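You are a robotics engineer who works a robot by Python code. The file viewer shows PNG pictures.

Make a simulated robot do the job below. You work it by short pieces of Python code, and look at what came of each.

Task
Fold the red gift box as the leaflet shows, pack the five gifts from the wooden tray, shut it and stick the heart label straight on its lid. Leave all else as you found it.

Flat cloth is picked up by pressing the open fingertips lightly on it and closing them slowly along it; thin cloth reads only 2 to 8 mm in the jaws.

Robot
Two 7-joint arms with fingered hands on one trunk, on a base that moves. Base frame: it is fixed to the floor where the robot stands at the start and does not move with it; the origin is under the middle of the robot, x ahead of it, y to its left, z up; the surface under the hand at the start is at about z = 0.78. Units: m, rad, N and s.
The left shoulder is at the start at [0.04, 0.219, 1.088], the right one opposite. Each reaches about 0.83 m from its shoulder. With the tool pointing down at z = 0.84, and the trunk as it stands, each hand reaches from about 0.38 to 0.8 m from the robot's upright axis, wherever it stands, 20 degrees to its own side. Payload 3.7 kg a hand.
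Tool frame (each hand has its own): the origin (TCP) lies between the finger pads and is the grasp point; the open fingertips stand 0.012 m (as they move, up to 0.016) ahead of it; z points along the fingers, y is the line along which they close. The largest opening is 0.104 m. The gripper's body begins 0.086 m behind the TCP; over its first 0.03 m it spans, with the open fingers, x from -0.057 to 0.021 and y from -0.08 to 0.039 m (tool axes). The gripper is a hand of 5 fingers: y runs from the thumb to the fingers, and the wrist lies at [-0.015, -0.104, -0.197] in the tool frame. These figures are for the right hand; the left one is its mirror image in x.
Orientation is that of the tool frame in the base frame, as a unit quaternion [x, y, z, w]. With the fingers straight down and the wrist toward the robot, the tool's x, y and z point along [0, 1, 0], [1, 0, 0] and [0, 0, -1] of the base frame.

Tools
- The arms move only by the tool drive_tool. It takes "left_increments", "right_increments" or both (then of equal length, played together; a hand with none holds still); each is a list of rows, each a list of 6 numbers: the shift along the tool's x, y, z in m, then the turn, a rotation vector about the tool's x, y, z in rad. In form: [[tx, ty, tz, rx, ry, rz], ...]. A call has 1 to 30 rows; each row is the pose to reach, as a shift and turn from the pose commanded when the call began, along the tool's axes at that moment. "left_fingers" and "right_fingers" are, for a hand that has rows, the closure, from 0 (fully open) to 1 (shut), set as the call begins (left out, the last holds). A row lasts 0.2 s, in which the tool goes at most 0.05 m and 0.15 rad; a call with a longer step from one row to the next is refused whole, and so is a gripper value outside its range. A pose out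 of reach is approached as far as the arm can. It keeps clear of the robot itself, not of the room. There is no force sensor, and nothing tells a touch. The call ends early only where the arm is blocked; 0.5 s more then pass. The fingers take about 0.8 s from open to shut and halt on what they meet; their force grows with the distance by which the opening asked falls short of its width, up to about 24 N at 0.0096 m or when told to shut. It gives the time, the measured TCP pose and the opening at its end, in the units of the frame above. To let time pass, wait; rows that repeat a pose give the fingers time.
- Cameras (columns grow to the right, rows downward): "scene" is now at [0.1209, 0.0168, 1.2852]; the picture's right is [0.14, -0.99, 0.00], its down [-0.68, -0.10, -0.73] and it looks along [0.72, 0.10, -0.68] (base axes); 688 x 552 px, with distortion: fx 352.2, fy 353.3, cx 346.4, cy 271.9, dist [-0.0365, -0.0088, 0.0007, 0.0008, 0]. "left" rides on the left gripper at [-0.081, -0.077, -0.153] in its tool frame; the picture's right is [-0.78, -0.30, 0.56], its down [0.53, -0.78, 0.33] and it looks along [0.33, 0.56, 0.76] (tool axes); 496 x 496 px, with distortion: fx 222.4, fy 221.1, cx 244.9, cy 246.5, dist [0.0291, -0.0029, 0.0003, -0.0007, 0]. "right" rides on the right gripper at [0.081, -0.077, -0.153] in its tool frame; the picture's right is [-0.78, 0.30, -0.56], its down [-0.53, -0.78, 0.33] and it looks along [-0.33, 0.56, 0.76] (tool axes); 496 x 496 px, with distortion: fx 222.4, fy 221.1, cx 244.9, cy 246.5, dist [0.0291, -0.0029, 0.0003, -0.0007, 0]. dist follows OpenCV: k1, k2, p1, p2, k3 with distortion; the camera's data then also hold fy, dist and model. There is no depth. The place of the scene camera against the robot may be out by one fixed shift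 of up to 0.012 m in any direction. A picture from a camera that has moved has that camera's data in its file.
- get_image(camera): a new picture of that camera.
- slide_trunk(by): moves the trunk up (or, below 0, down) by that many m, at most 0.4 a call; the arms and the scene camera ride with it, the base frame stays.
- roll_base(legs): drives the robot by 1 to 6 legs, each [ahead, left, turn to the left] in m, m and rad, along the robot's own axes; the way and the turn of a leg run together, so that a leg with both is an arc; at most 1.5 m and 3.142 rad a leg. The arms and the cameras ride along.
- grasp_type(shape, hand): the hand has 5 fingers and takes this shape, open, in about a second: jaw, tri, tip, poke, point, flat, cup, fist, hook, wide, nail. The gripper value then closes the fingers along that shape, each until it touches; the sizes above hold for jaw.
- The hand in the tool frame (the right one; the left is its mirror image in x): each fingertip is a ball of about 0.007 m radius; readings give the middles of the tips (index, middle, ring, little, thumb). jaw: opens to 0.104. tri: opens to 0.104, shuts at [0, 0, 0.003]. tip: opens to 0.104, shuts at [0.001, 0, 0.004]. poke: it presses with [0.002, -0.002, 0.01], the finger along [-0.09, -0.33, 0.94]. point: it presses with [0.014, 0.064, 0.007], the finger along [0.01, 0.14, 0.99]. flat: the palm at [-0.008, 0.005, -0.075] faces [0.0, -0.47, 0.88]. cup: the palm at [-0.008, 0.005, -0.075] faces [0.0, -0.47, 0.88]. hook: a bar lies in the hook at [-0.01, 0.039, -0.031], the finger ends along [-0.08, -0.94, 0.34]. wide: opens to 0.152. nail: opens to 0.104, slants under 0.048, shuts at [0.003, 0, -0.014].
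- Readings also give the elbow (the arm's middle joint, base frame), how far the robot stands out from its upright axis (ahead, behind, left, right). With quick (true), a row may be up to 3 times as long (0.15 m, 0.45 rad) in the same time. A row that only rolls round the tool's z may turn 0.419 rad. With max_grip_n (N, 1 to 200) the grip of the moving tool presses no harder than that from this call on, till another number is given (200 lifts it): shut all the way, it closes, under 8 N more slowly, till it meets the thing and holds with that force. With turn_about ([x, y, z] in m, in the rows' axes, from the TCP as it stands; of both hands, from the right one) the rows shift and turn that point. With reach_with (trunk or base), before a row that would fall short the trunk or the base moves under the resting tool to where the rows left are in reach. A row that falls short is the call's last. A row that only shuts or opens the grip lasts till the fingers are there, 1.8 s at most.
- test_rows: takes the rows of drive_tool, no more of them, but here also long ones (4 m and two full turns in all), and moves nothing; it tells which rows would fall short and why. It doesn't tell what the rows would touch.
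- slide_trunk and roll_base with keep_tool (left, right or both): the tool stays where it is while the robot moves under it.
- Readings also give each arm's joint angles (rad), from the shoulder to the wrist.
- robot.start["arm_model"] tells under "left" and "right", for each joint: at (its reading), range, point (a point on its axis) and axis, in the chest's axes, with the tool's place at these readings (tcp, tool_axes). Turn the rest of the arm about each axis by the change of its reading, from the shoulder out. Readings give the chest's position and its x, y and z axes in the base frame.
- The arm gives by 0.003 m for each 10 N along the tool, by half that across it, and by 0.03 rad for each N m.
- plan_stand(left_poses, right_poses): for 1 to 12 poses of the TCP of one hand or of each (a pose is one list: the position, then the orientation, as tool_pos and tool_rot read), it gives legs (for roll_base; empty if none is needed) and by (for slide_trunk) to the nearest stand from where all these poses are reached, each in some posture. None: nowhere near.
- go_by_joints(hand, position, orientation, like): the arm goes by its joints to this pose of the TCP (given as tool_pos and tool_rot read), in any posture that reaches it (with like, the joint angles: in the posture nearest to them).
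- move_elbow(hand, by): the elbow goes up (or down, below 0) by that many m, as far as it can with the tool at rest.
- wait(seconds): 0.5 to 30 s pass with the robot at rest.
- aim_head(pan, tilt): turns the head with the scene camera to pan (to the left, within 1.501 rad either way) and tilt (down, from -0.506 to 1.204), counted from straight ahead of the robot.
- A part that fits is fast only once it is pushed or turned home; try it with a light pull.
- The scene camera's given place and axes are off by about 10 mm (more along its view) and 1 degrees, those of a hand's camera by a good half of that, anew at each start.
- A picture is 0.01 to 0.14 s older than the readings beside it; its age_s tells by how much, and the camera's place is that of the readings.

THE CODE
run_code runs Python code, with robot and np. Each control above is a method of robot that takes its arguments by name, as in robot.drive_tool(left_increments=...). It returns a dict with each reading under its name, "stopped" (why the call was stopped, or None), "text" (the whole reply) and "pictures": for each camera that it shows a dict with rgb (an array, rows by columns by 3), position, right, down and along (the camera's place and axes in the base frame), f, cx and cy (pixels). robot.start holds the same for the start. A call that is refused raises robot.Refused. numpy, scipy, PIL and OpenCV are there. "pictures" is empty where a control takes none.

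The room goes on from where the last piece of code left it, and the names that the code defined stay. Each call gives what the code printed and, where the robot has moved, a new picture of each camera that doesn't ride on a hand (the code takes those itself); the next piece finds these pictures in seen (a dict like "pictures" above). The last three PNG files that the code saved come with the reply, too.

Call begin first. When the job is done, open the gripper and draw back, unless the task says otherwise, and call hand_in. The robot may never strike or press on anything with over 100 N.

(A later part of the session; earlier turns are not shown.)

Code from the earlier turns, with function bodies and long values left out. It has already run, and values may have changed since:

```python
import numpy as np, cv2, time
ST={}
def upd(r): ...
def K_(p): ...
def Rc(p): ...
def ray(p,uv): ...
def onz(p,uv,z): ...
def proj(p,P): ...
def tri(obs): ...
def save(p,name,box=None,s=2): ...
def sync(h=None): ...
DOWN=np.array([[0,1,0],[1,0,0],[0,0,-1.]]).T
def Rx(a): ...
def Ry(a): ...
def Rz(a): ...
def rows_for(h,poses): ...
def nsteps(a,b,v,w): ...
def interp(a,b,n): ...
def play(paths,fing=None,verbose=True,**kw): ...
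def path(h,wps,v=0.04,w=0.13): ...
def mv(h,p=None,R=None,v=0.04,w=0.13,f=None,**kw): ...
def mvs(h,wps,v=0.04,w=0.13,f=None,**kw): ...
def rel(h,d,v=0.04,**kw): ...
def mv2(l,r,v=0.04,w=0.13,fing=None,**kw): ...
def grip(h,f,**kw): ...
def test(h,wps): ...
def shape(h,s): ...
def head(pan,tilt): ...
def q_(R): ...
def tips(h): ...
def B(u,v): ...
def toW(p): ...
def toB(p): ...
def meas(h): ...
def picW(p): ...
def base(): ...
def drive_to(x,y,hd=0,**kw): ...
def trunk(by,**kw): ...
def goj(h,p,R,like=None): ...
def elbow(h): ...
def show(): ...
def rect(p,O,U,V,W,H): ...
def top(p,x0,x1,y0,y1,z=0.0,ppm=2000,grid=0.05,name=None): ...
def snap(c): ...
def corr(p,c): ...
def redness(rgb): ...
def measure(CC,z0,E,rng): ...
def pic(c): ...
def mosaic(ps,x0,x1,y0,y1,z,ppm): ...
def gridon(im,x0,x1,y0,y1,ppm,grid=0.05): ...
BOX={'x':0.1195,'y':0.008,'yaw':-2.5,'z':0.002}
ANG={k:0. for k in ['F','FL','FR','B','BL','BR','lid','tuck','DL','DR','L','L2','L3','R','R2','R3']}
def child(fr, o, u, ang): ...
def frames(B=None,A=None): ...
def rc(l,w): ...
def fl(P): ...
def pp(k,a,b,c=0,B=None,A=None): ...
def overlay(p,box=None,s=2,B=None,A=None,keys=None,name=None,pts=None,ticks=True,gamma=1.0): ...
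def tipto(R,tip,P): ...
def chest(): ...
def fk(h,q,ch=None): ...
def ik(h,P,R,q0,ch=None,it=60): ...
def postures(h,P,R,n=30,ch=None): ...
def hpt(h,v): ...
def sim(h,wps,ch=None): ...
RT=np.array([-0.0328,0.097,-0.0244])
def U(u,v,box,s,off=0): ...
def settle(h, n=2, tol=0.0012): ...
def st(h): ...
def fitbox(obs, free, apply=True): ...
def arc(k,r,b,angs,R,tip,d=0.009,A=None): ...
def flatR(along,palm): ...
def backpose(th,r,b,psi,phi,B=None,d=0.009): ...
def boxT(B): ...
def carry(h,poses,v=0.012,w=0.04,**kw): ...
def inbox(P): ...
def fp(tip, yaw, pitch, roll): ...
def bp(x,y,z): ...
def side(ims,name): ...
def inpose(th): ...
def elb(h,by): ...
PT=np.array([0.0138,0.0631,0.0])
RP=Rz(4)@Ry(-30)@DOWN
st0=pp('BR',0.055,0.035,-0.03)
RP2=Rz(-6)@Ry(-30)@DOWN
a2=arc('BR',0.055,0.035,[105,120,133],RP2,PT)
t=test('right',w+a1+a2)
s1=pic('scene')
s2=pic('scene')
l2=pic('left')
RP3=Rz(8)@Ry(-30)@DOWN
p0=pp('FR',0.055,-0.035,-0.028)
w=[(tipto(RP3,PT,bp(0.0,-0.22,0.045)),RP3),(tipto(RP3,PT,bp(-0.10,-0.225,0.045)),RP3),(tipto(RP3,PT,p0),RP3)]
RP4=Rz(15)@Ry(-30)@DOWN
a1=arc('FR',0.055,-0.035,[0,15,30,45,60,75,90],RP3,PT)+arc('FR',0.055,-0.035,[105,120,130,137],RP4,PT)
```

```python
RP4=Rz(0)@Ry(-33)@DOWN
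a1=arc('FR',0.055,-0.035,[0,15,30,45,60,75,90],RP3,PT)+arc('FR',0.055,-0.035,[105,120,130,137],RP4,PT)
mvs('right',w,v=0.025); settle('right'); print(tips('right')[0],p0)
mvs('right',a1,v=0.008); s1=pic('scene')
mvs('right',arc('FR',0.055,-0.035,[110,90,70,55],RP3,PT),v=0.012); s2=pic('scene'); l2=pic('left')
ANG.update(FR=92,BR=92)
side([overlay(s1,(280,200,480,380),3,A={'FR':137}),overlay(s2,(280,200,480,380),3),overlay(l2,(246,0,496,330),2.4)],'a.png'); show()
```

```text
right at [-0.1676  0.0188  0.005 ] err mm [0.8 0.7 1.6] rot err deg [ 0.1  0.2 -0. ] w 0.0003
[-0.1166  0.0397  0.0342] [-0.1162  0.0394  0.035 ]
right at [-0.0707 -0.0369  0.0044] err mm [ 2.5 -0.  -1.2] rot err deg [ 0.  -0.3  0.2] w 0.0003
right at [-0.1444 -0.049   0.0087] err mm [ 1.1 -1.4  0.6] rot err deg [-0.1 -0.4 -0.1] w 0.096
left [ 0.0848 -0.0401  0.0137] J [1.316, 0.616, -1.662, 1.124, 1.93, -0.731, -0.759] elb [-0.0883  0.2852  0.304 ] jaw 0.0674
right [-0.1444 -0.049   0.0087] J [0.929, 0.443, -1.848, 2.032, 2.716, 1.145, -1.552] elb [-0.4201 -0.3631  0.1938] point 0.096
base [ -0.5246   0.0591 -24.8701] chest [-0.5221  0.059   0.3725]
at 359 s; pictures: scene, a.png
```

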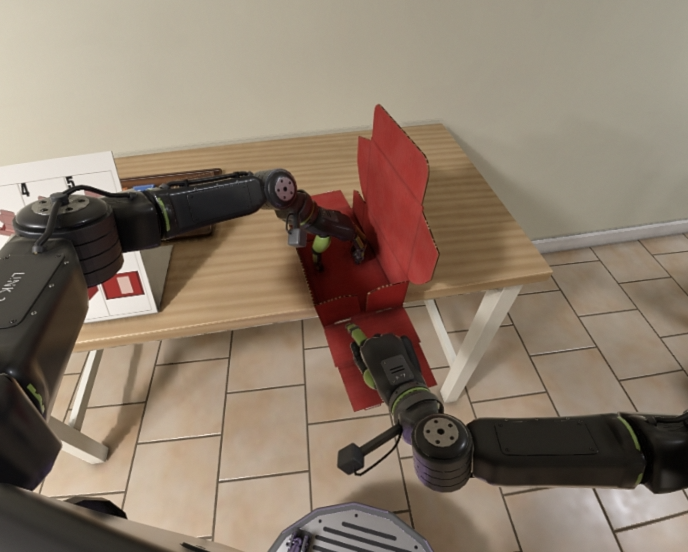

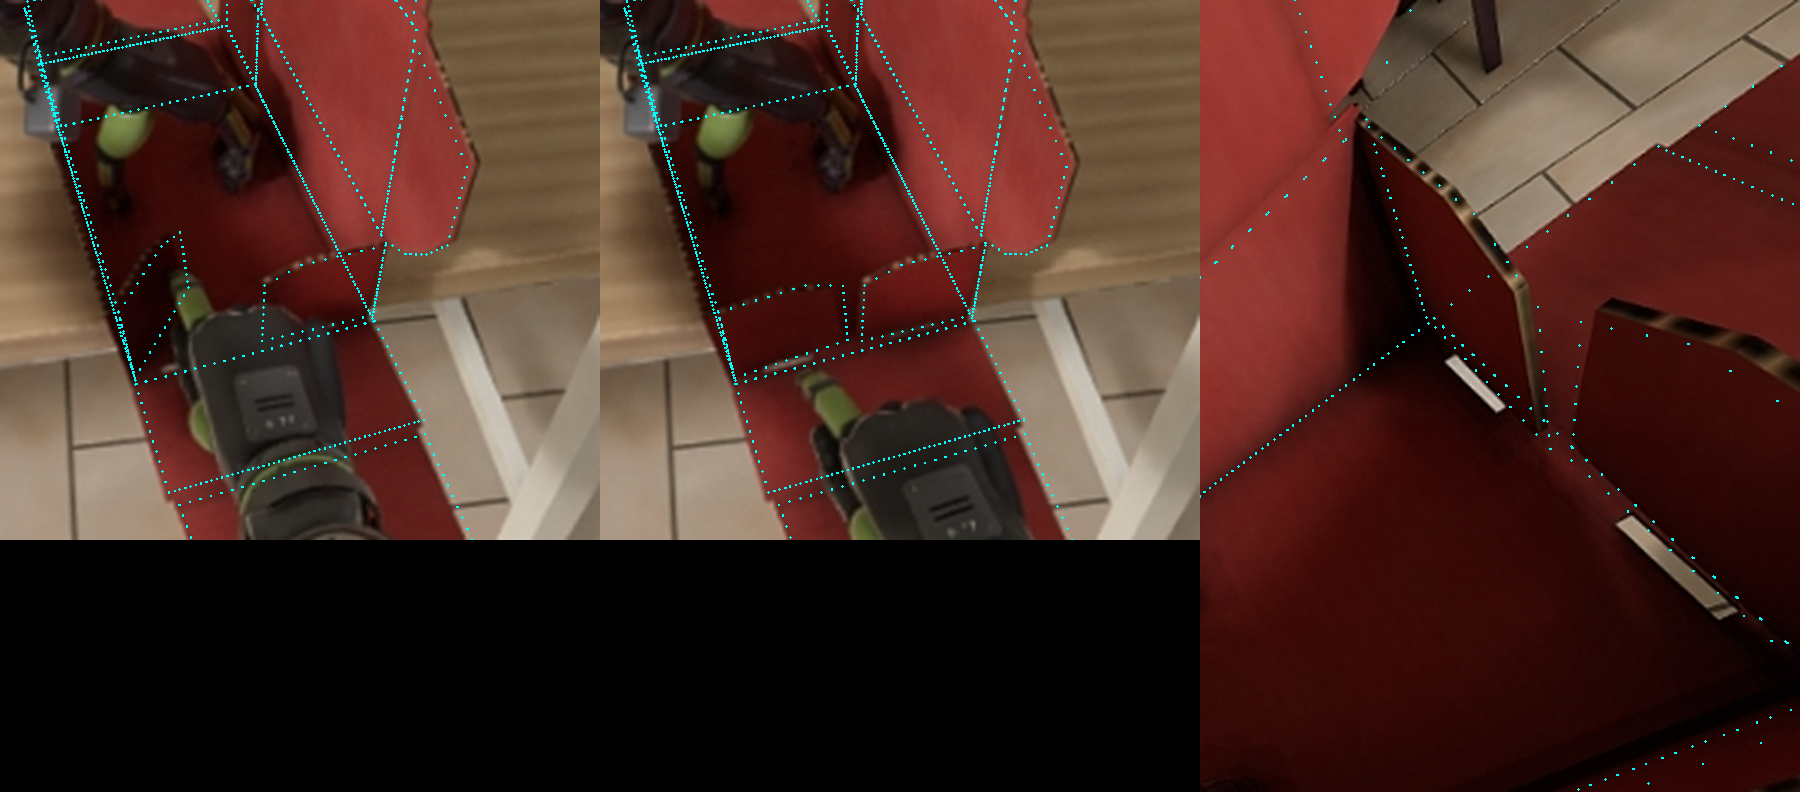

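```python
ANG['F']=85
mvs('right',[(tipto(RP3,PT,bp(0.0,-0.2,0.06)),RP3),([-0.2,-0.27,0.04],Rz(20)@Ry(-30)@DOWN)])
shape('right','flat')
def fR(yaw,pitch,roll=0): return Rz(yaw)@Ry(-pitch)@Rx(roll)@flatR([1,0,0],[0,0,-1])
def wingpose(k,th,r,b,R,tip,d=0.009): return (tipto(R,tip,pp(k,r,b,-d,A={k:th})),R)
w=[fp([-0.12,-0.26,0.0],45,-5,0),fp([-0.13,-0.22,-0.035],48,8,0),wingpose('R',0,0.06,-0.005,fR(50,12),RT,0.03)]
a1=[wingpose('R',th,0.058,-0.005,fR(50,pt),RT) for th,pt in [(0,12),(15,6),(30,0),(45,-6),(60,-10),(75,-12),(88,-12)]]
sim('right',w+a1[::3]); t=test('right',w+a1); print(t[:400])
if t.startswith('every'):
    mvs('right',w,v=0.03); settle('right')
    mvs('right',a1[:4],v=0.008,w=0.05); st('left'); s1=pic('scene')
    mvs('right',a1[4:6],v=0.008,w=0.05); st('left'); s2=pic('scene'); l2=pic('left')
    side([overlay(s1,(280,180,500,420),2.8,A={'R':45}),overlay(s2,(280,180,500,420),2.8,A={'R':75}),overlay(l2,(196,0,496,330),2.2,A={'R':75})],'a.png'); show()
```

```text
right at [-0.2005 -0.269   0.0397] err mm [-0.5  1.  -0.3] rot err deg [-0.1 -0.3 -0.1] w 0.096
err 0.000 q [ 0.36  0.73 -0.66  1.23  2.22 -0.93 -1.74] elb [-0.57 -0.38  0.15] wr [-0.31  -0.457  0.036] cam [-0.345 -0.356  0.014]
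err 0.000 q [ 0.35  0.47 -0.59  0.83  2.35 -1.19 -2.12] elb [-0.53 -0.33  0.11] wr [-0.311 -0.427 -0.061] cam [-0.348 -0.325 -0.073]
err 0.000 q [ 0.17  0.31 -0.68  1.16  2.27 -0.87 -2.1 ] elb [-0.55 -0.26  0.07] wr [-0.295 -0.254 -0.07 ] cam [-0.336 -0.153 -0.077]
err 0.000 q [ 0.17  0.35 -0.7   1.26  2.26 -0.81 -2.03] elb [-0.56 -0.27  0.07] wr [-0.293 -0.254 -0.049] cam [-0.334 -0.153 -0.056]
err 0.000 q [ 0.52  0.68 -1.16  1.73  1.8  -0.37 -1.14] elb [-0.54 -0.38  0.15] wr [-0.283 -0.253  0.078] cam [-0.326 -0.155  0.055]
err 0.000 q [ 0.78  0.66 -1.34  1.74  1.52 -0.39 -0.67] elb [-0.48 -0.4   0.19] wr [-0.243 -0.245  0.128] cam [-0.288 -0.149  0.1  ]
every row is in reach
right fingertips at the last pose, as now bent (base frame): [[0.411, -0.314, 0.834], [0.435, -0.312, 0.829], [0.451, -0.329, 0.828], [0.465, -0.362, 0.831], [0.366, -0.345, 0.842]]
right at [-0.165  -0.0755 -0.1175] err mm [1.6 1.9 0.2] rot err deg [ 0.1 -0.4 -0.1] w 0.0
right at [-0.1712 -0.0976 -0.0358] err mm [-0.8 -1.9 -0.7] rot err deg [0.1 0.  0. ] w 0.0
  left err [ 1.  -2.9  5.6] [-0.2 -0.3  0.2] tips z [ 9.7 10.1 14.3 27.8  9.8]
right at [-0.1527 -0.0991 -0.0093] err mm [-1.3 -0.4 -1. ] rot err deg [ 0.2 -0.6 -0.1] w 0.0
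  left err [ 1.  -2.9  5.6] [-0.2 -0.3  0.2] tips z [ 9.7 10.1 14.3 27.8  9.8]
left [ 0.0847 -0.0403  0.0136] J [1.319, 0.618, -1.662, 1.127, 1.93, -0.733, -0.757] elb [-0.0888  0.2839  0.2991] jaw 0.0676
right [-0.1527 -0.0991 -0.0093] J [0.689, 0.693, -1.257, 1.784, 1.496, -0.414, -0.712] elb [-0.5071 -0.3968  0.1742] flat 0.0
base [ -0.5246   0.0591 -24.8701] chest [-0.5224  0.0594  0.3711]
at 373 s; pictures: scene, a.png
```

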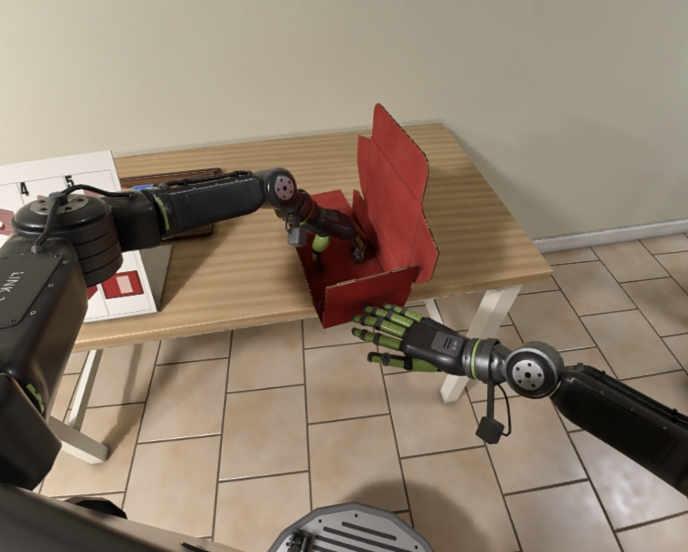

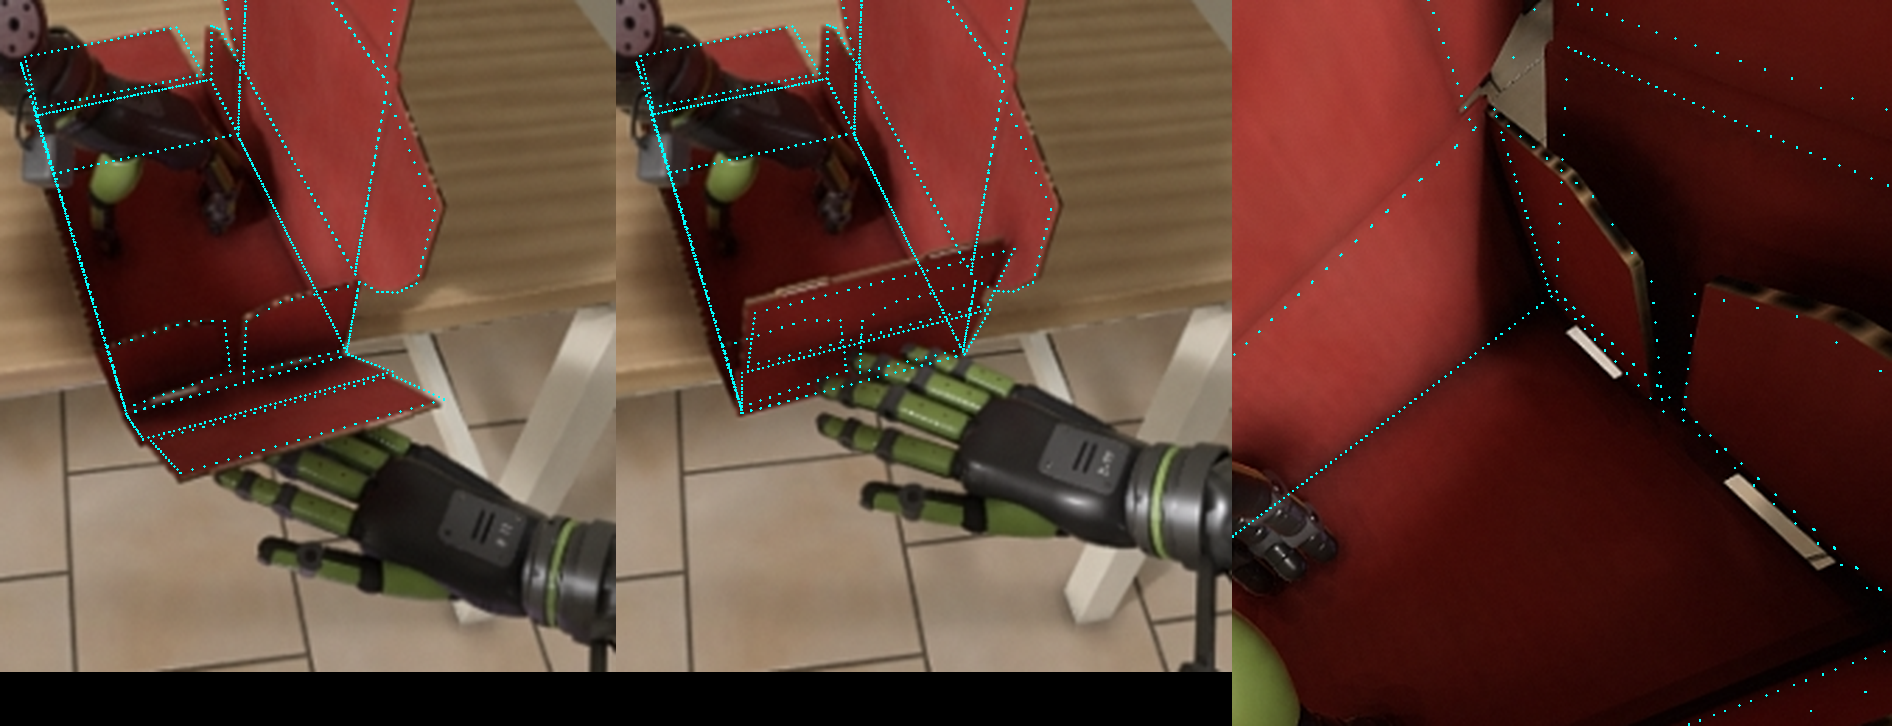

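```python
mvs('right',[wingpose('R',th,0.058,-0.005,fR(50,-12),RT,0.0095) for th in (84,90)],v=0.005); st('right'); s1=pic('scene'); l1=pic('left')
mvs('right',[wingpose('R',th,0.058,-0.005,fR(50,pt),RT) for th,pt in [(75,-12),(60,-10),(45,-6)]],v=0.012)
mvs('right',[fp([-0.16,-0.16,0.03],40,-10,0),fp([-0.19,-0.2,0.06],25,-15,0)],v=0.03)
shape('right','jaw'); grip('right',0.3,max_grip_n=200); print(ST['right_fingertips'])
s2=pic('scene'); r2=pic('right')
side([overlay(s1,(280,180,480,400),2.8,A={'R':90}),overlay(s2,(280,180,480,400),2.8,A={'R':58}),overlay(r2,None,1.5,A={'R':58})],'a.png'); show()
```

```text
right at [-0.1388 -0.0991 -0.0035] err mm [-1.5 -1.8  0.5] rot err deg [ 0.3 -0.4 -0. ] w 0.0
  right err [-1.5 -1.8  0.5] [ 0.3 -0.4 -0. ] tips z [60.2 61.4 61.  62.5 63.1]
right at [-0.1695 -0.0973 -0.0351] err mm [ 0.9 -1.6 -0. ] rot err deg [ 0.4 -0.1 -0.1] w 0.0
right at [-0.2791 -0.2317 -0.0014] err mm [-2.2 -2.7 -2.7] rot err deg [ 0.3 -0.2 -0.1] w 0.0
right at [-0.2788 -0.2315 -0.0016] err mm [-1.9 -2.5 -2.9] rot err deg [ 0.3 -0.3  0. ] w 0.0742
[[0.006, 0.0428, 0.0043], [-0.0114, 0.0434, 0.0038], [-0.0272, 0.0439, 0.0001], [-0.0431, 0.0469, -0.0141], [0.0001, -0.0446, 0.0033]]
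left [ 0.0845 -0.0404  0.0136] J [1.316, 0.616, -1.66, 1.122, 1.932, -0.733, -0.763] elb [-0.0888  0.2839  0.2991] jaw 0.0677
right [-0.2788 -0.2315 -0.0016] J [-0.04, 1.152, -0.67, 2.18, 0.834, -0.264, -0.04] elb [-0.6879 -0.4202  0.2309] jaw 0.0742
base [ -0.5246   0.0591 -24.8701] chest [-0.5232  0.0571  0.3701]
at 381 s; pictures: scene, a.png
```

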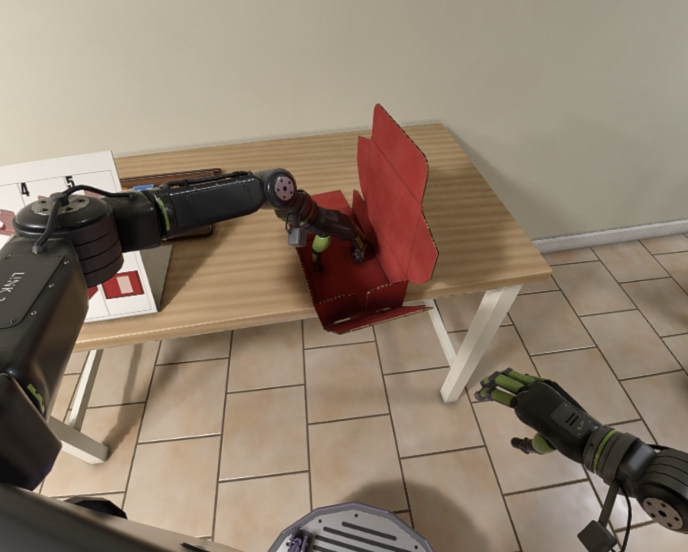

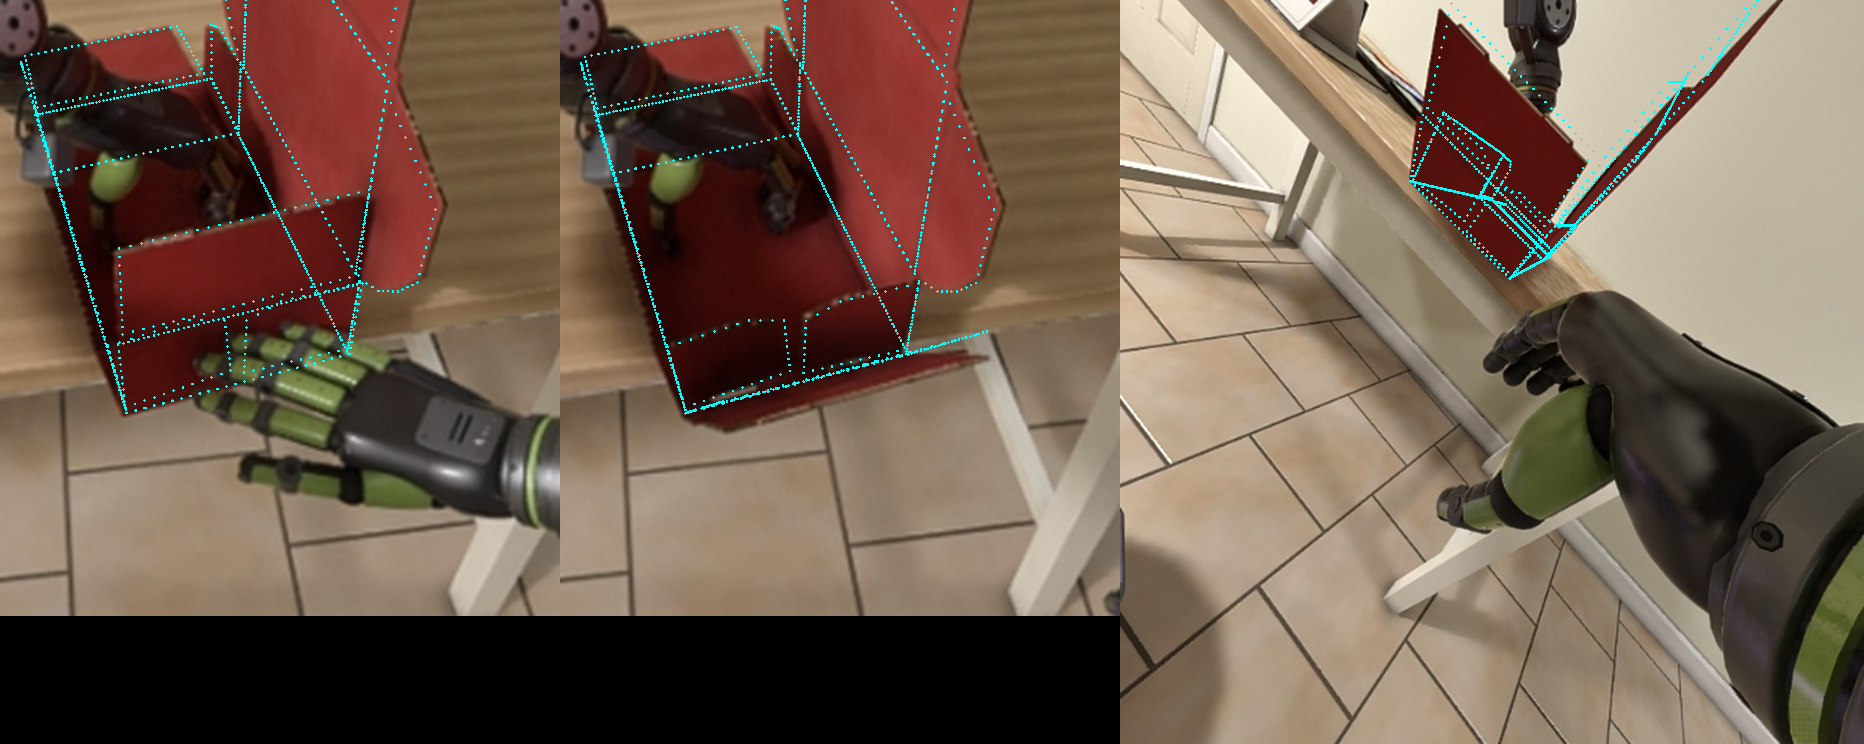

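```python
def rollpose(h,k,th,rho,pitch,c,r=0.052,b=-0.012,d=0.009):
    sg=1 if k=='R' else -1
    R=Rz(BOX['yaw']+90*sg)@Ry(-pitch)@DOWN
    half=(0.1036*(1-c)+0.0148)/2
    P=pp(k+'3',r,b*sg,-d,A={k:th,k+'2':rho/2,k+'3':rho/2})
    return tipto(R,hpt(h,[-0.011,half,0.004]),P),R
w=[rollpose('right','R',45,0,62,0.3,d=0.035)]
a1=[rollpose('right','R',th,0,p,0.3) for th,p in [(50,62),(65,55),(80,50),(90,48)]]
a2=[rollpose('right','R',90,rho,p,0.3) for rho,p in [(15,46),(30,44),(45,41),(60,38)]]
a3=[rollpose('right','R',90,rho,p,0.3) for rho,p in [(75,35),(90,32)]]
sim('right',w+a1[::3]+a2[3:]+a3[1:]); t=test('right',w+a1+a2+a3); print(t[:300])
if t.startswith('every'):
    mvs('right',w,v=0.03); settle('right'); mvs('right',a1,v=0.01,w=0.06); st('left')
    mvs('right',a2[:2],v=0.006,w=0.05); st('left'); s1=pic('scene'); r1=pic('right')
    side([overlay(s1,(280,180,480,400),3,A={'R':90,'R2':15,'R3':15}),overlay(r1,None,1.6,A={'R':90,'R2':15,'R3':15})],'a.png'); show()
```

```text
err 0.000 q [-0.46  0.14 -0.57  1.96  0.07  0.24 -0.21] elb [-0.71 -0.14  0.08] wr [-0.42  -0.093  0.038] cam [-0.378  0.008  0.041]
err 0.000 q [-0.4   0.09 -0.57  2.    0.07  0.12 -0.21] elb [-0.68 -0.13  0.07] wr [-0.394 -0.09   0.065] cam [-0.352  0.01   0.068]
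err 0.000 q [-0.19 -0.2  -0.54  2.06 -0.01 -0.52 -0.26] elb [-0.59 -0.08  0.06] wr [-0.31  -0.082  0.163] cam [-0.269  0.019  0.154]
err 0.000 q [-0.02 -0.35 -0.48  1.9  -0.08 -0.74 -0.26] elb [-0.52 -0.06  0.08] wr [-0.248 -0.076  0.187] cam [-0.209  0.025  0.169]
err 0.000 q [ 0.05 -0.35 -0.48  1.82 -0.13 -0.82 -0.19] elb [-0.5  -0.07  0.08] wr [-0.227 -0.073  0.185] cam [-0.19   0.027  0.162]
every row is in reach
right fingertips at the last pose, as now bent (base frame): [[0.503, -0.278, 0.873], [0.511, -0.293, 0.873], [0.517, -0.308, 0.877], [0.518, -0.325, 0.89], [0.439, -0.315, 0.827]]
right at [-0.2006 -0.0591  0.037 ] err mm [-0.9 -3.7 -0.1] rot err deg [0.3 0.  0.4] w 0.0746
right at [-0.0956 -0.043   0.1088] err mm [0.6 1.8 0.1] rot err deg [ 0.1 -0.4  0.2] w 0.0724
  left err [-0.  -1.5  5.1] [-0.2 -0.3  0.2] tips z [ 9.2  9.6 13.8 27.3  9.5]
right at [-0.0689 -0.0404  0.1079] err mm [-0.1  1.6 -0.4] rot err deg [ 0.2 -0.4  0.3] w 0.0749
  left err [-0.  -1.5  5.1] [-0.2 -0.3  0.2] tips z [ 9.2  9.6 13.8 27.3  9.5]
left [ 0.0837 -0.039   0.0131] J [1.318, 0.614, -1.662, 1.121, 1.932, -0.733, -0.761] elb [-0.0886  0.2843  0.3033] jaw 0.0679
right [-0.0689 -0.0404  0.1079] J [0.038, -0.066, -0.667, 1.997, -0.222, -0.658, 0.171] elb [-0.5398 -0.1387  0.0551] jaw 0.0749
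base [ -0.5246   0.0591 -24.8701] chest [-0.5236  0.0595  0.3703]
at 390 s; pictures: scene, a.png
```

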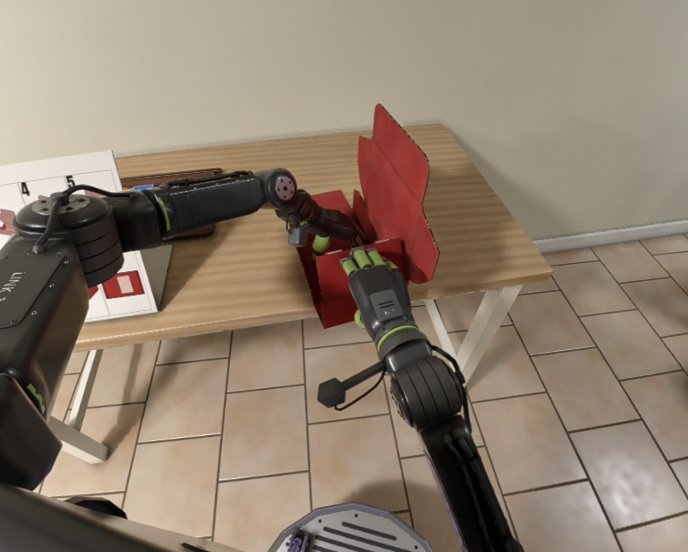

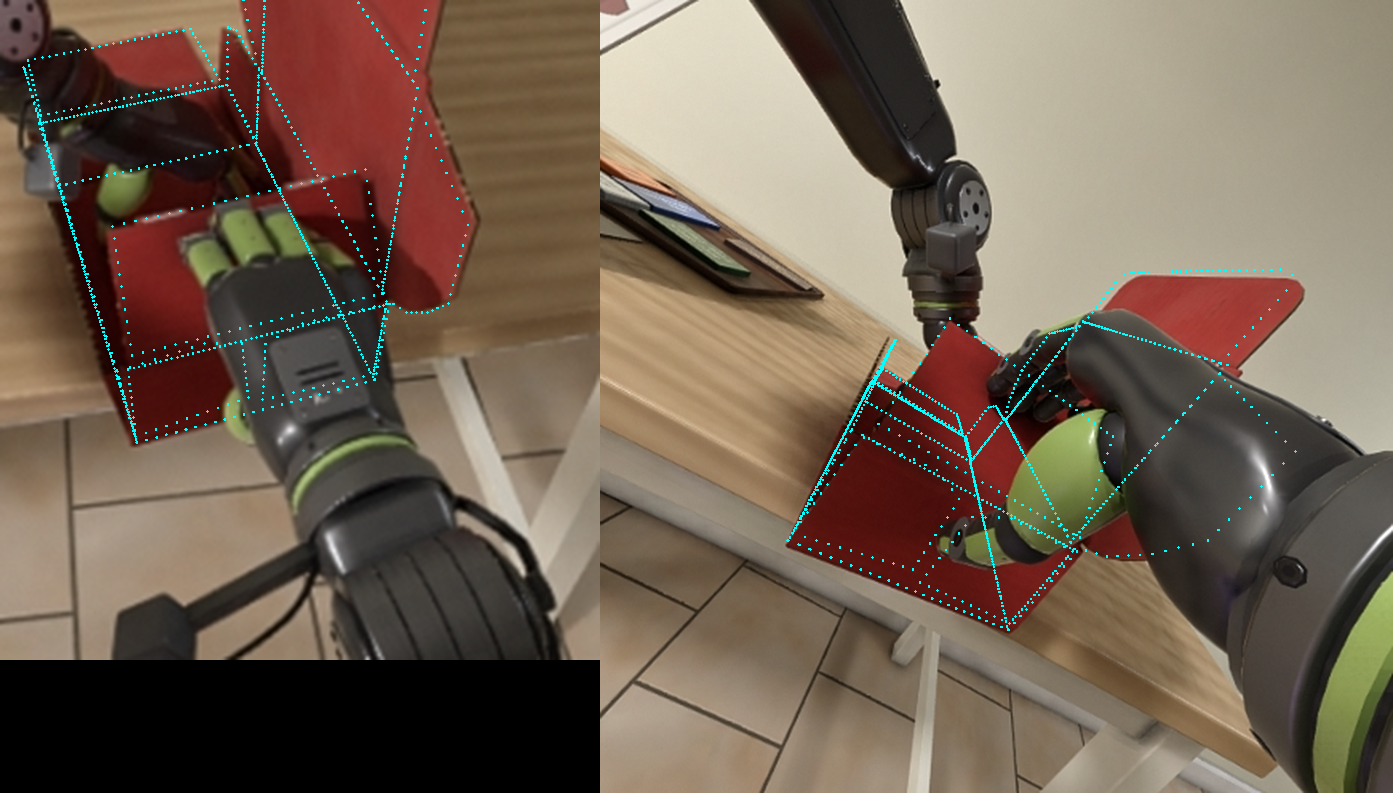

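```python
l1=pic('left')
side([overlay(l1,(146,0,496,400),2.4,A={'R':90,'R2':15,'R3':15},keys=['R','R2','R3','F','base'],gamma=0.6),overlay(r1,(80,160,300,420),3.7,keys=[],gamma=0.6)],'a.png')
```

```text
at 390 s; pictures: a.png
```

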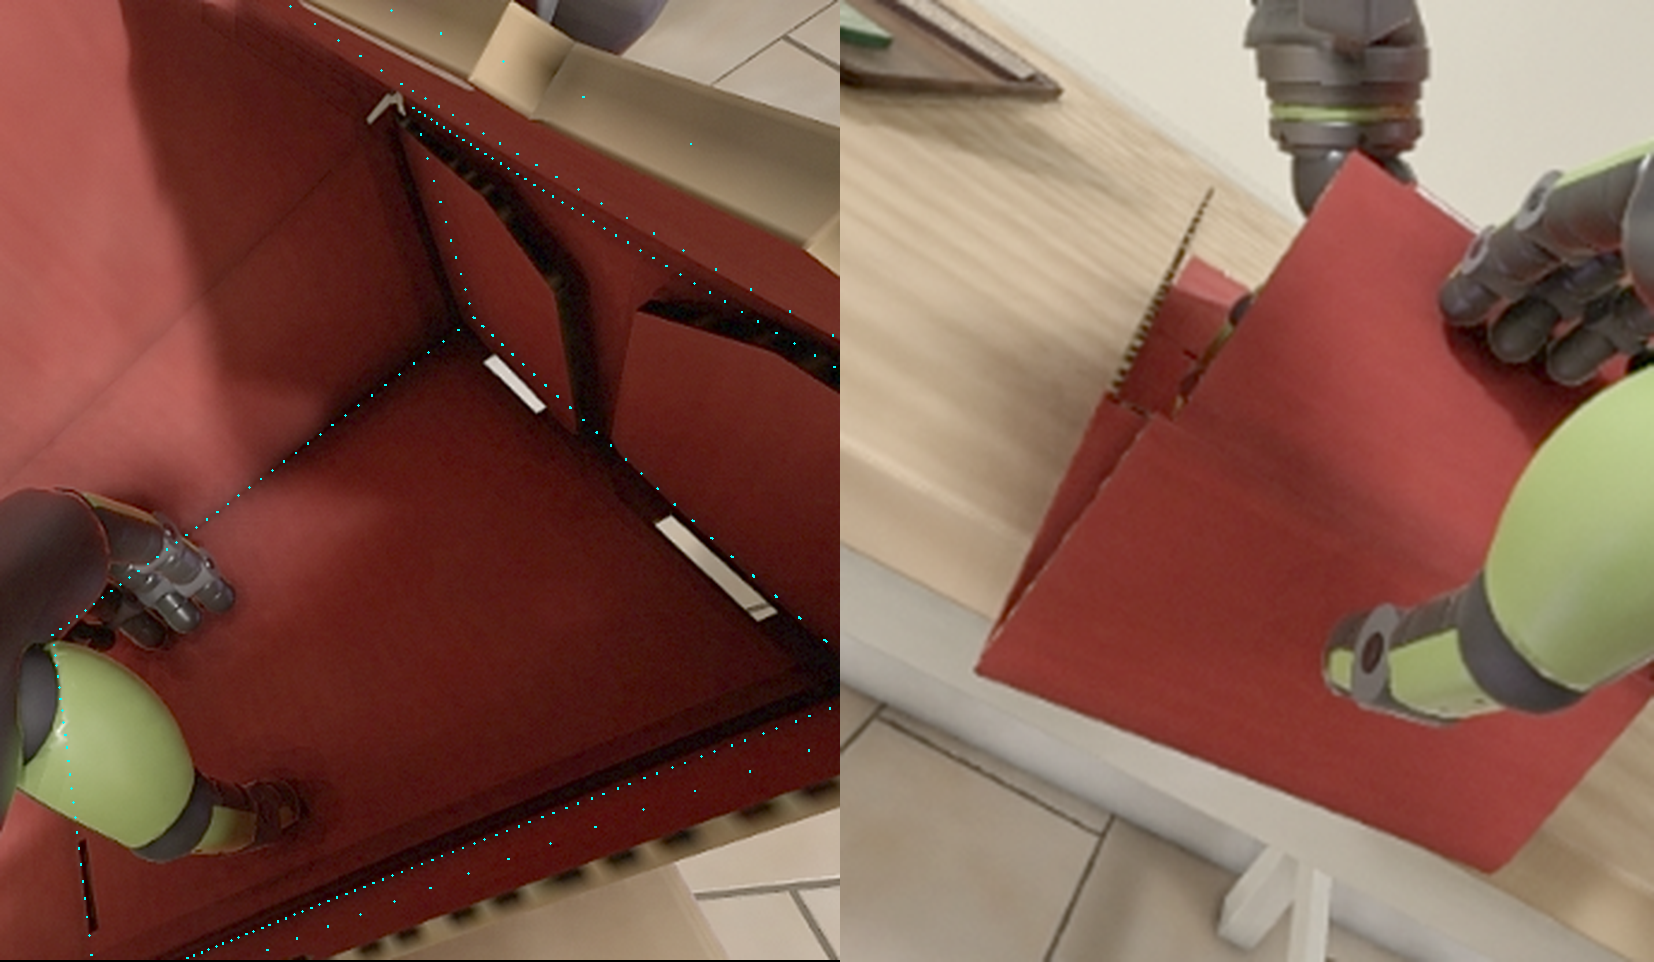

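```python
mvs('right',a2[2:]+a3,v=0.006,w=0.05); st('left'); st('right'); s1=pic('scene'); r1=pic('right'); l1=pic('left')
A={'R':90,'R2':45,'R3':45}; ks=['R','R2','R3','F']
side([overlay(s1,(280,180,480,400),3,A=A,keys=ks),overlay(r1,(80,160,330,440),2.6,A=A,keys=ks,gamma=0.7),overlay(l1,(146,0,496,400),1.8,A=A,keys=ks,gamma=0.7)],'a.png'); print(ST['right_fingertips'])
```

```text
right at [-0.0367 -0.0377  0.0726] err mm [-0.7  1.  -0.5] rot err deg [-0.  -0.3 -0. ] w 0.0737
  left err [ 0.1 -1.5  5.1] [-0.2 -0.3  0.2] tips z [ 9.2  9.6 13.8 27.3  9.5]
  right err [-0.7  1.  -0.5] [-0.  -0.3 -0. ] tips z [ 92.8  91.9  96.  109.6  46. ]
[[0.0066, 0.0443, 0.004], [-0.0105, 0.0436, 0.0047], [-0.0272, 0.0439, 0.0001], [-0.0431, 0.0469, -0.0141], [0.0001, -0.0446, 0.0033]]
at 393 s; pictures: scene, a.png
```

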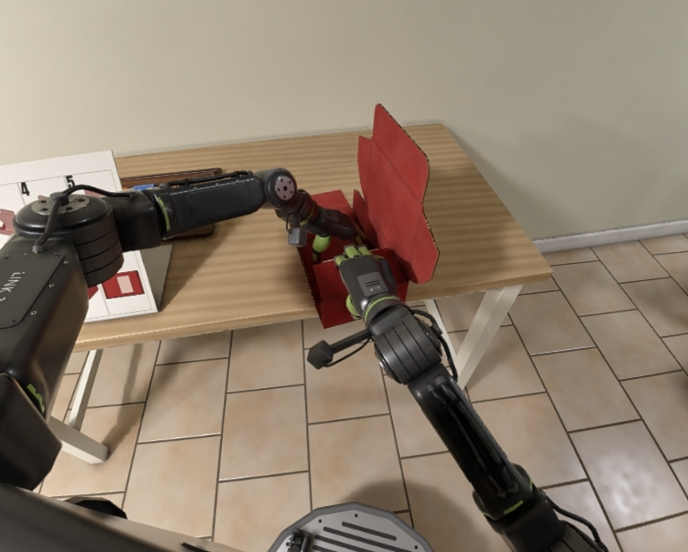

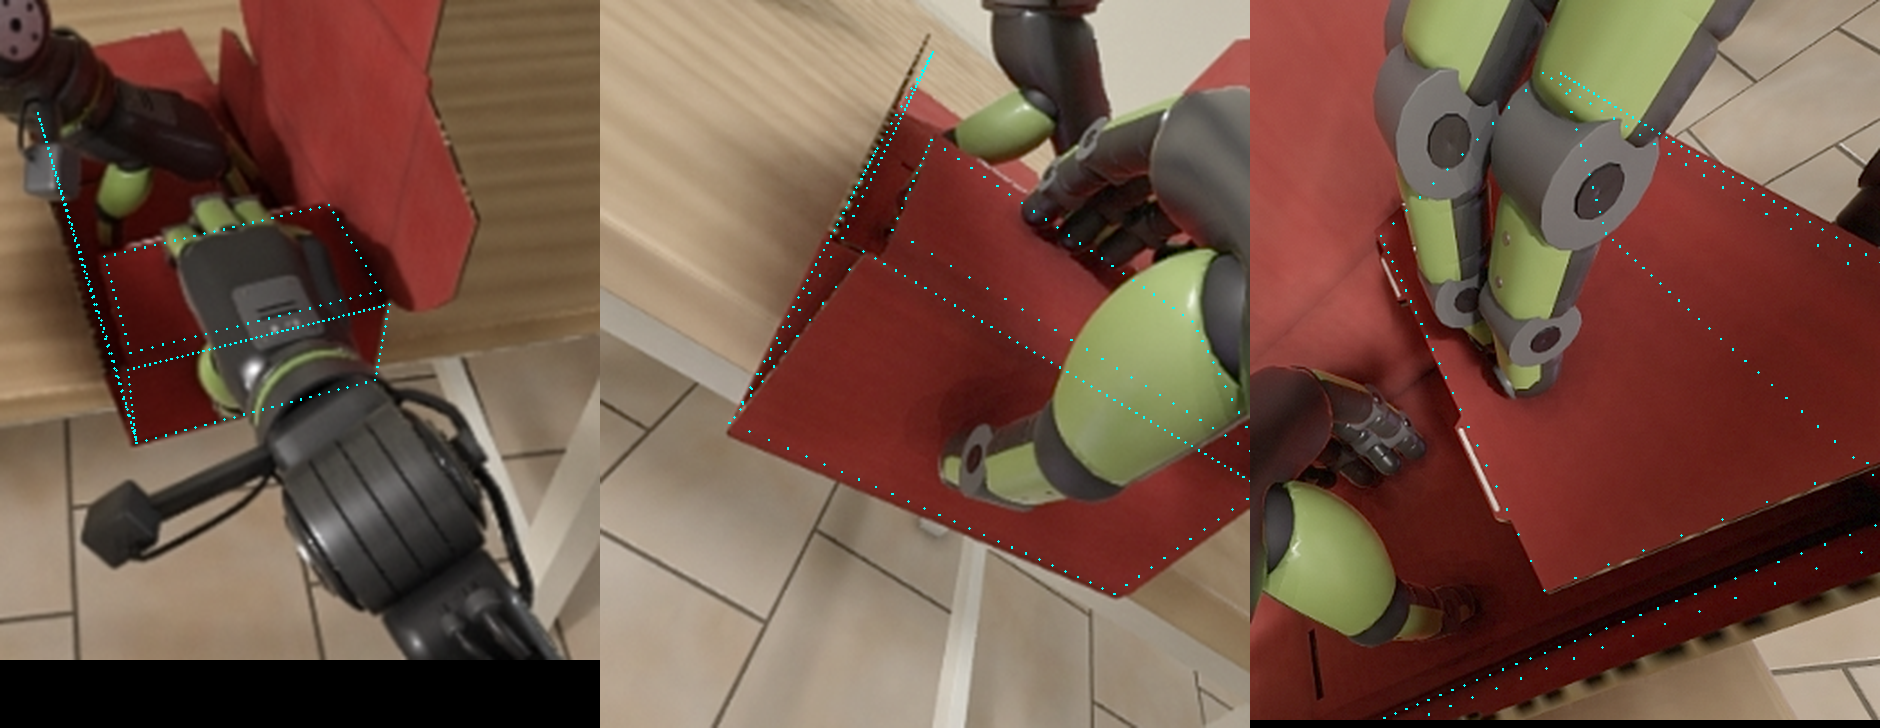

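```python
def pinchpose(h,k,rho,zt,r=0.052,b=-0.012,out=0.129):
    sg=1 if k=='R' else -1
    Fp=inbox(pp(k+'3',r,b*sg,-0.009,A={k:90,k+'2':rho/2,k+'3':rho/2}))
    dy=sg*Fp[1]+out; dz=Fp[2]+BOX['z']-zt
    pitch=np.degrees(np.arctan2(dz,dy)); c=float(np.clip(1-(np.hypot(dy,dz)-0.0148)/0.1036,0,1))
    return rollpose(h,k,90,rho,pitch,c,r,b),c,pitch
for rho,zt in [(102,0.046),(114,0.043),(126,0.04),(138,0.036),(150,0.032)]:
    (P,R),c,pt=pinchpose('right','R',rho,zt); print(rho,round(c,2),round(pt,1))
    mv('right',P,R,v=0.005,w=0.05,f=c,verbose=False); st('right')
st('left'); s1=pic('scene'); r1=pic('right'); l1=pic('left')
A={'R':90,'R2':75,'R3':75}
side([overlay(s1,(280,180,480,400),3,A=A,keys=ks),overlay(r1,(80,160,330,440),2.6,A=A,keys=ks,gamma=0.7),overlay(l1,(146,0,496,400),1.8,A=A,keys=ks,gamma=0.7)],'a.png'); print(ST['right_fingertips']); show()
```

```text
102 0.38 26.6
  right err [-0.7  1.8 -0.5] [ 0.1 -0.3 -0. ] tips z [80.9 82.  83.4 95.  46.1]
114 0.43 20.9
  right err [-0.6  2.2  1.4] [-0.1 -0.2  0.1] tips z [69.4 70.8 72.1 84.4 45.1]
126 0.48 15.5
  right err [0.5 1.9 1.4] [-0.1 -0.1  0. ] tips z [59.  59.7 62.3 74.1 42.5]
138 0.55 11.3
  right err [0.7 2.  1.1] [ 0.1 -0.3  0.2] tips z [49.4 49.5 53.3 64.3 38.8]
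150 0.63 7.8
  right err [0.1 1.6 1.8] [0.  0.  0.2] tips z [39.6 42.2 44.9 56.2 35.9]
  left err [ 0.2 -1.4  5.1] [-0.2 -0.3  0.2] tips z [ 9.2  9.6 13.8 27.3  9.5]
[[0.0058, 0.023, 0.005], [-0.0113, 0.024, 0.0025], [-0.0267, 0.0261, 0.0], [-0.0431, 0.0233, -0.0117], [-0.0003, -0.0249, 0.0021]]
left [ 0.0839 -0.0388  0.0131] J [1.316, 0.616, -1.662, 1.122, 1.932, -0.731, -0.761] elb [-0.0885  0.2869  0.3027] jaw 0.068
right [-0.0397 -0.0375  0.0414] J [0.606, -0.014, -0.916, 1.644, 0.141, -1.302, 0.485] elb [-0.3977 -0.2174  0.1176] jaw 0.0379
base [ -0.5247   0.059  -24.8701] chest [-0.5226  0.0602  0.3702]
at 398 s; pictures: scene, a.png
```

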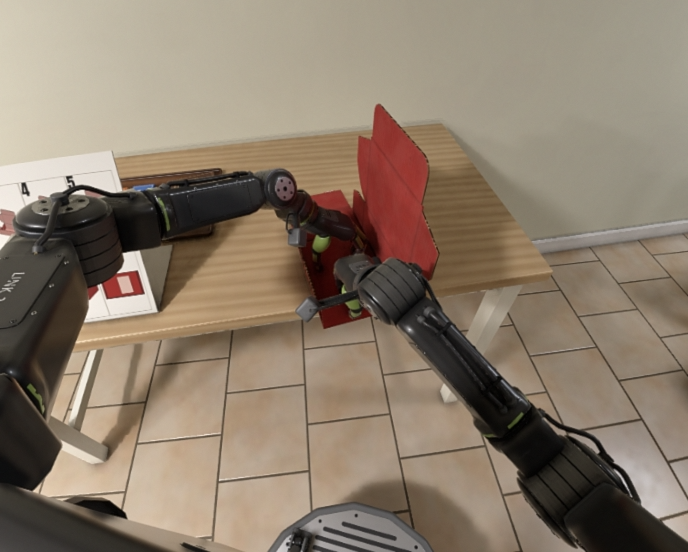

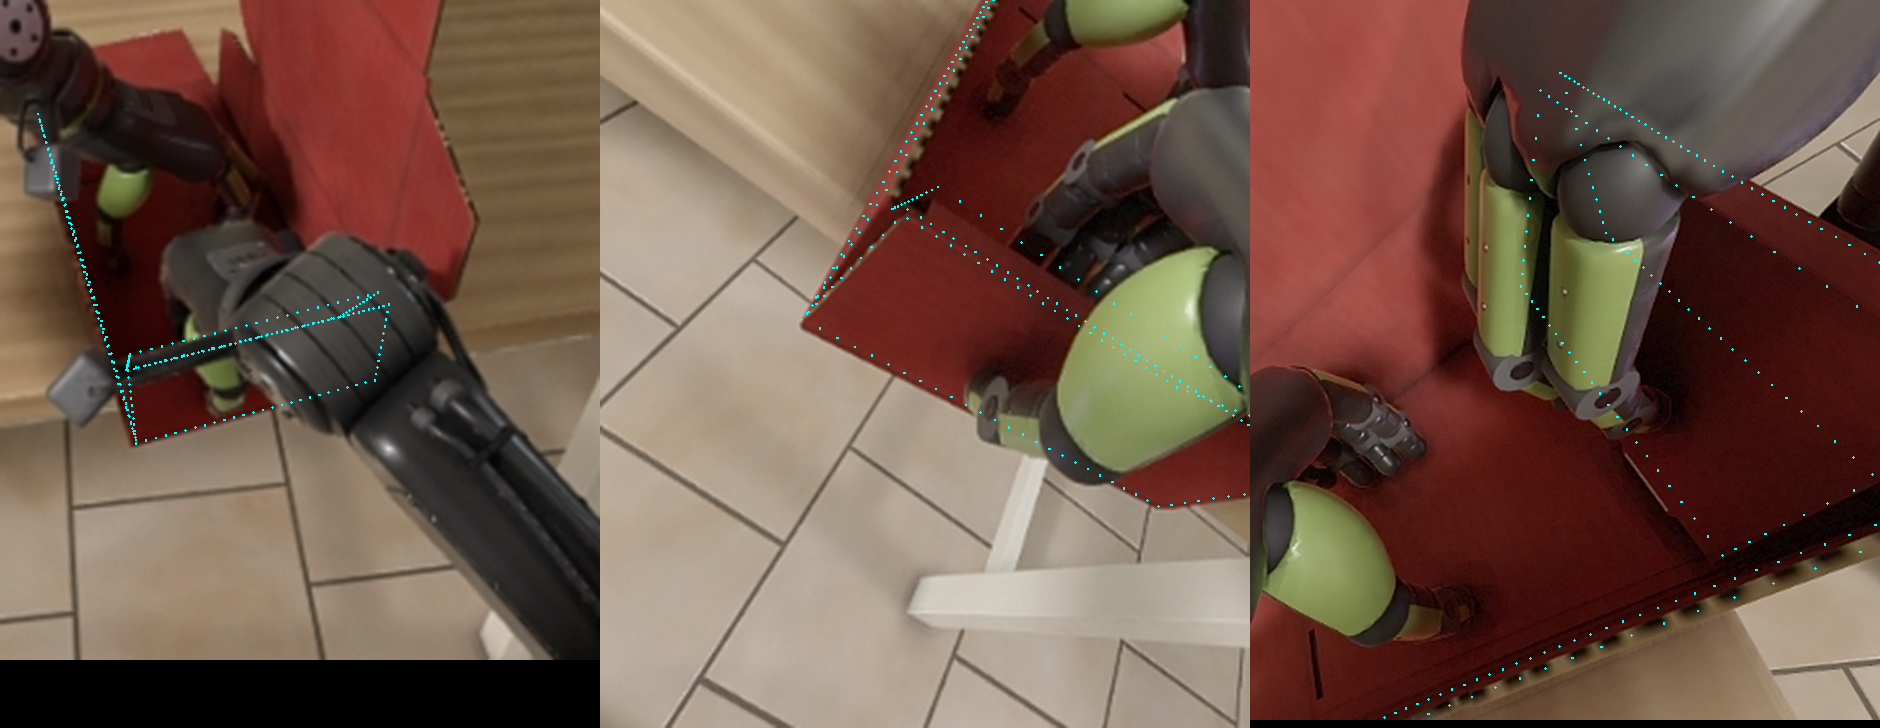

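```python
for rho,zt in [(160,0.029),(170,0.026),(179,0.024)]:
    (P,R),c,pt=pinchpose('right','R',rho,zt); print(rho,round(c,2),round(pt,1))
    mv('right',P,R,v=0.005,w=0.05,f=c,verbose=False); st('right'); print(ST['right_grip_width'])
l0=pic('left')
mv('right',P,R,f=1.0); st('right'); st('left')
s1=pic('scene'); r1=pic('right'); l1=pic('left')
A={'R':90,'R2':90,'R3':90}
side([overlay(r1,(80,160,330,440),2.6,A=A,keys=ks,gamma=0.7),overlay(l0,(246,50,496,350),2.5,keys=[],gamma=0.55),overlay(l1,(246,50,496,350),2.5,A=A,keys=['R3'],gamma=0.55)],'a.png'); print(ST['right_fingertips'])
```

```text
160 0.7 5.4
  right err [-1.2  2.1  2. ] [0.3 0.2 0.2] tips z [36.5 35.8 39.2 51.1 33.2]
0.0311
170 0.78 4.0
  right err [0.7 2.3 4.5] [ 0.4 -0.2  0.2] tips z [34.6 34.1 38.4 49.3 32.4]
0.0251
179 0.86 3.4
  right err [3.2 2.7 6.2] [ 0.2 -0.9  0.3] tips z [33.9 33.4 35.9 47.9 32.9]
0.0222
right at [-0.0481 -0.0374  0.0352] err mm [3.1 2.8 6.3] rot err deg [ 0.2 -0.9  0.3] w 0.0222
  right err [3.1 2.8 6.3] [ 0.2 -0.9  0.3] tips z [33.1 33.5 36.  48.  32.4]
  left err [ 0.3 -2.2  7. ] [-0.1 -0.1  0.2] tips z [11.1 11.4 15.5 29.  11.9]
[[0.0047, 0.0171, 0.0034], [-0.0106, 0.0177, 0.003], [-0.0263, 0.0184, 0.0005], [-0.0413, 0.0154, -0.0118], [0.0001, -0.0148, 0.0017]]
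at 400 s; pictures: scene, a.png
```

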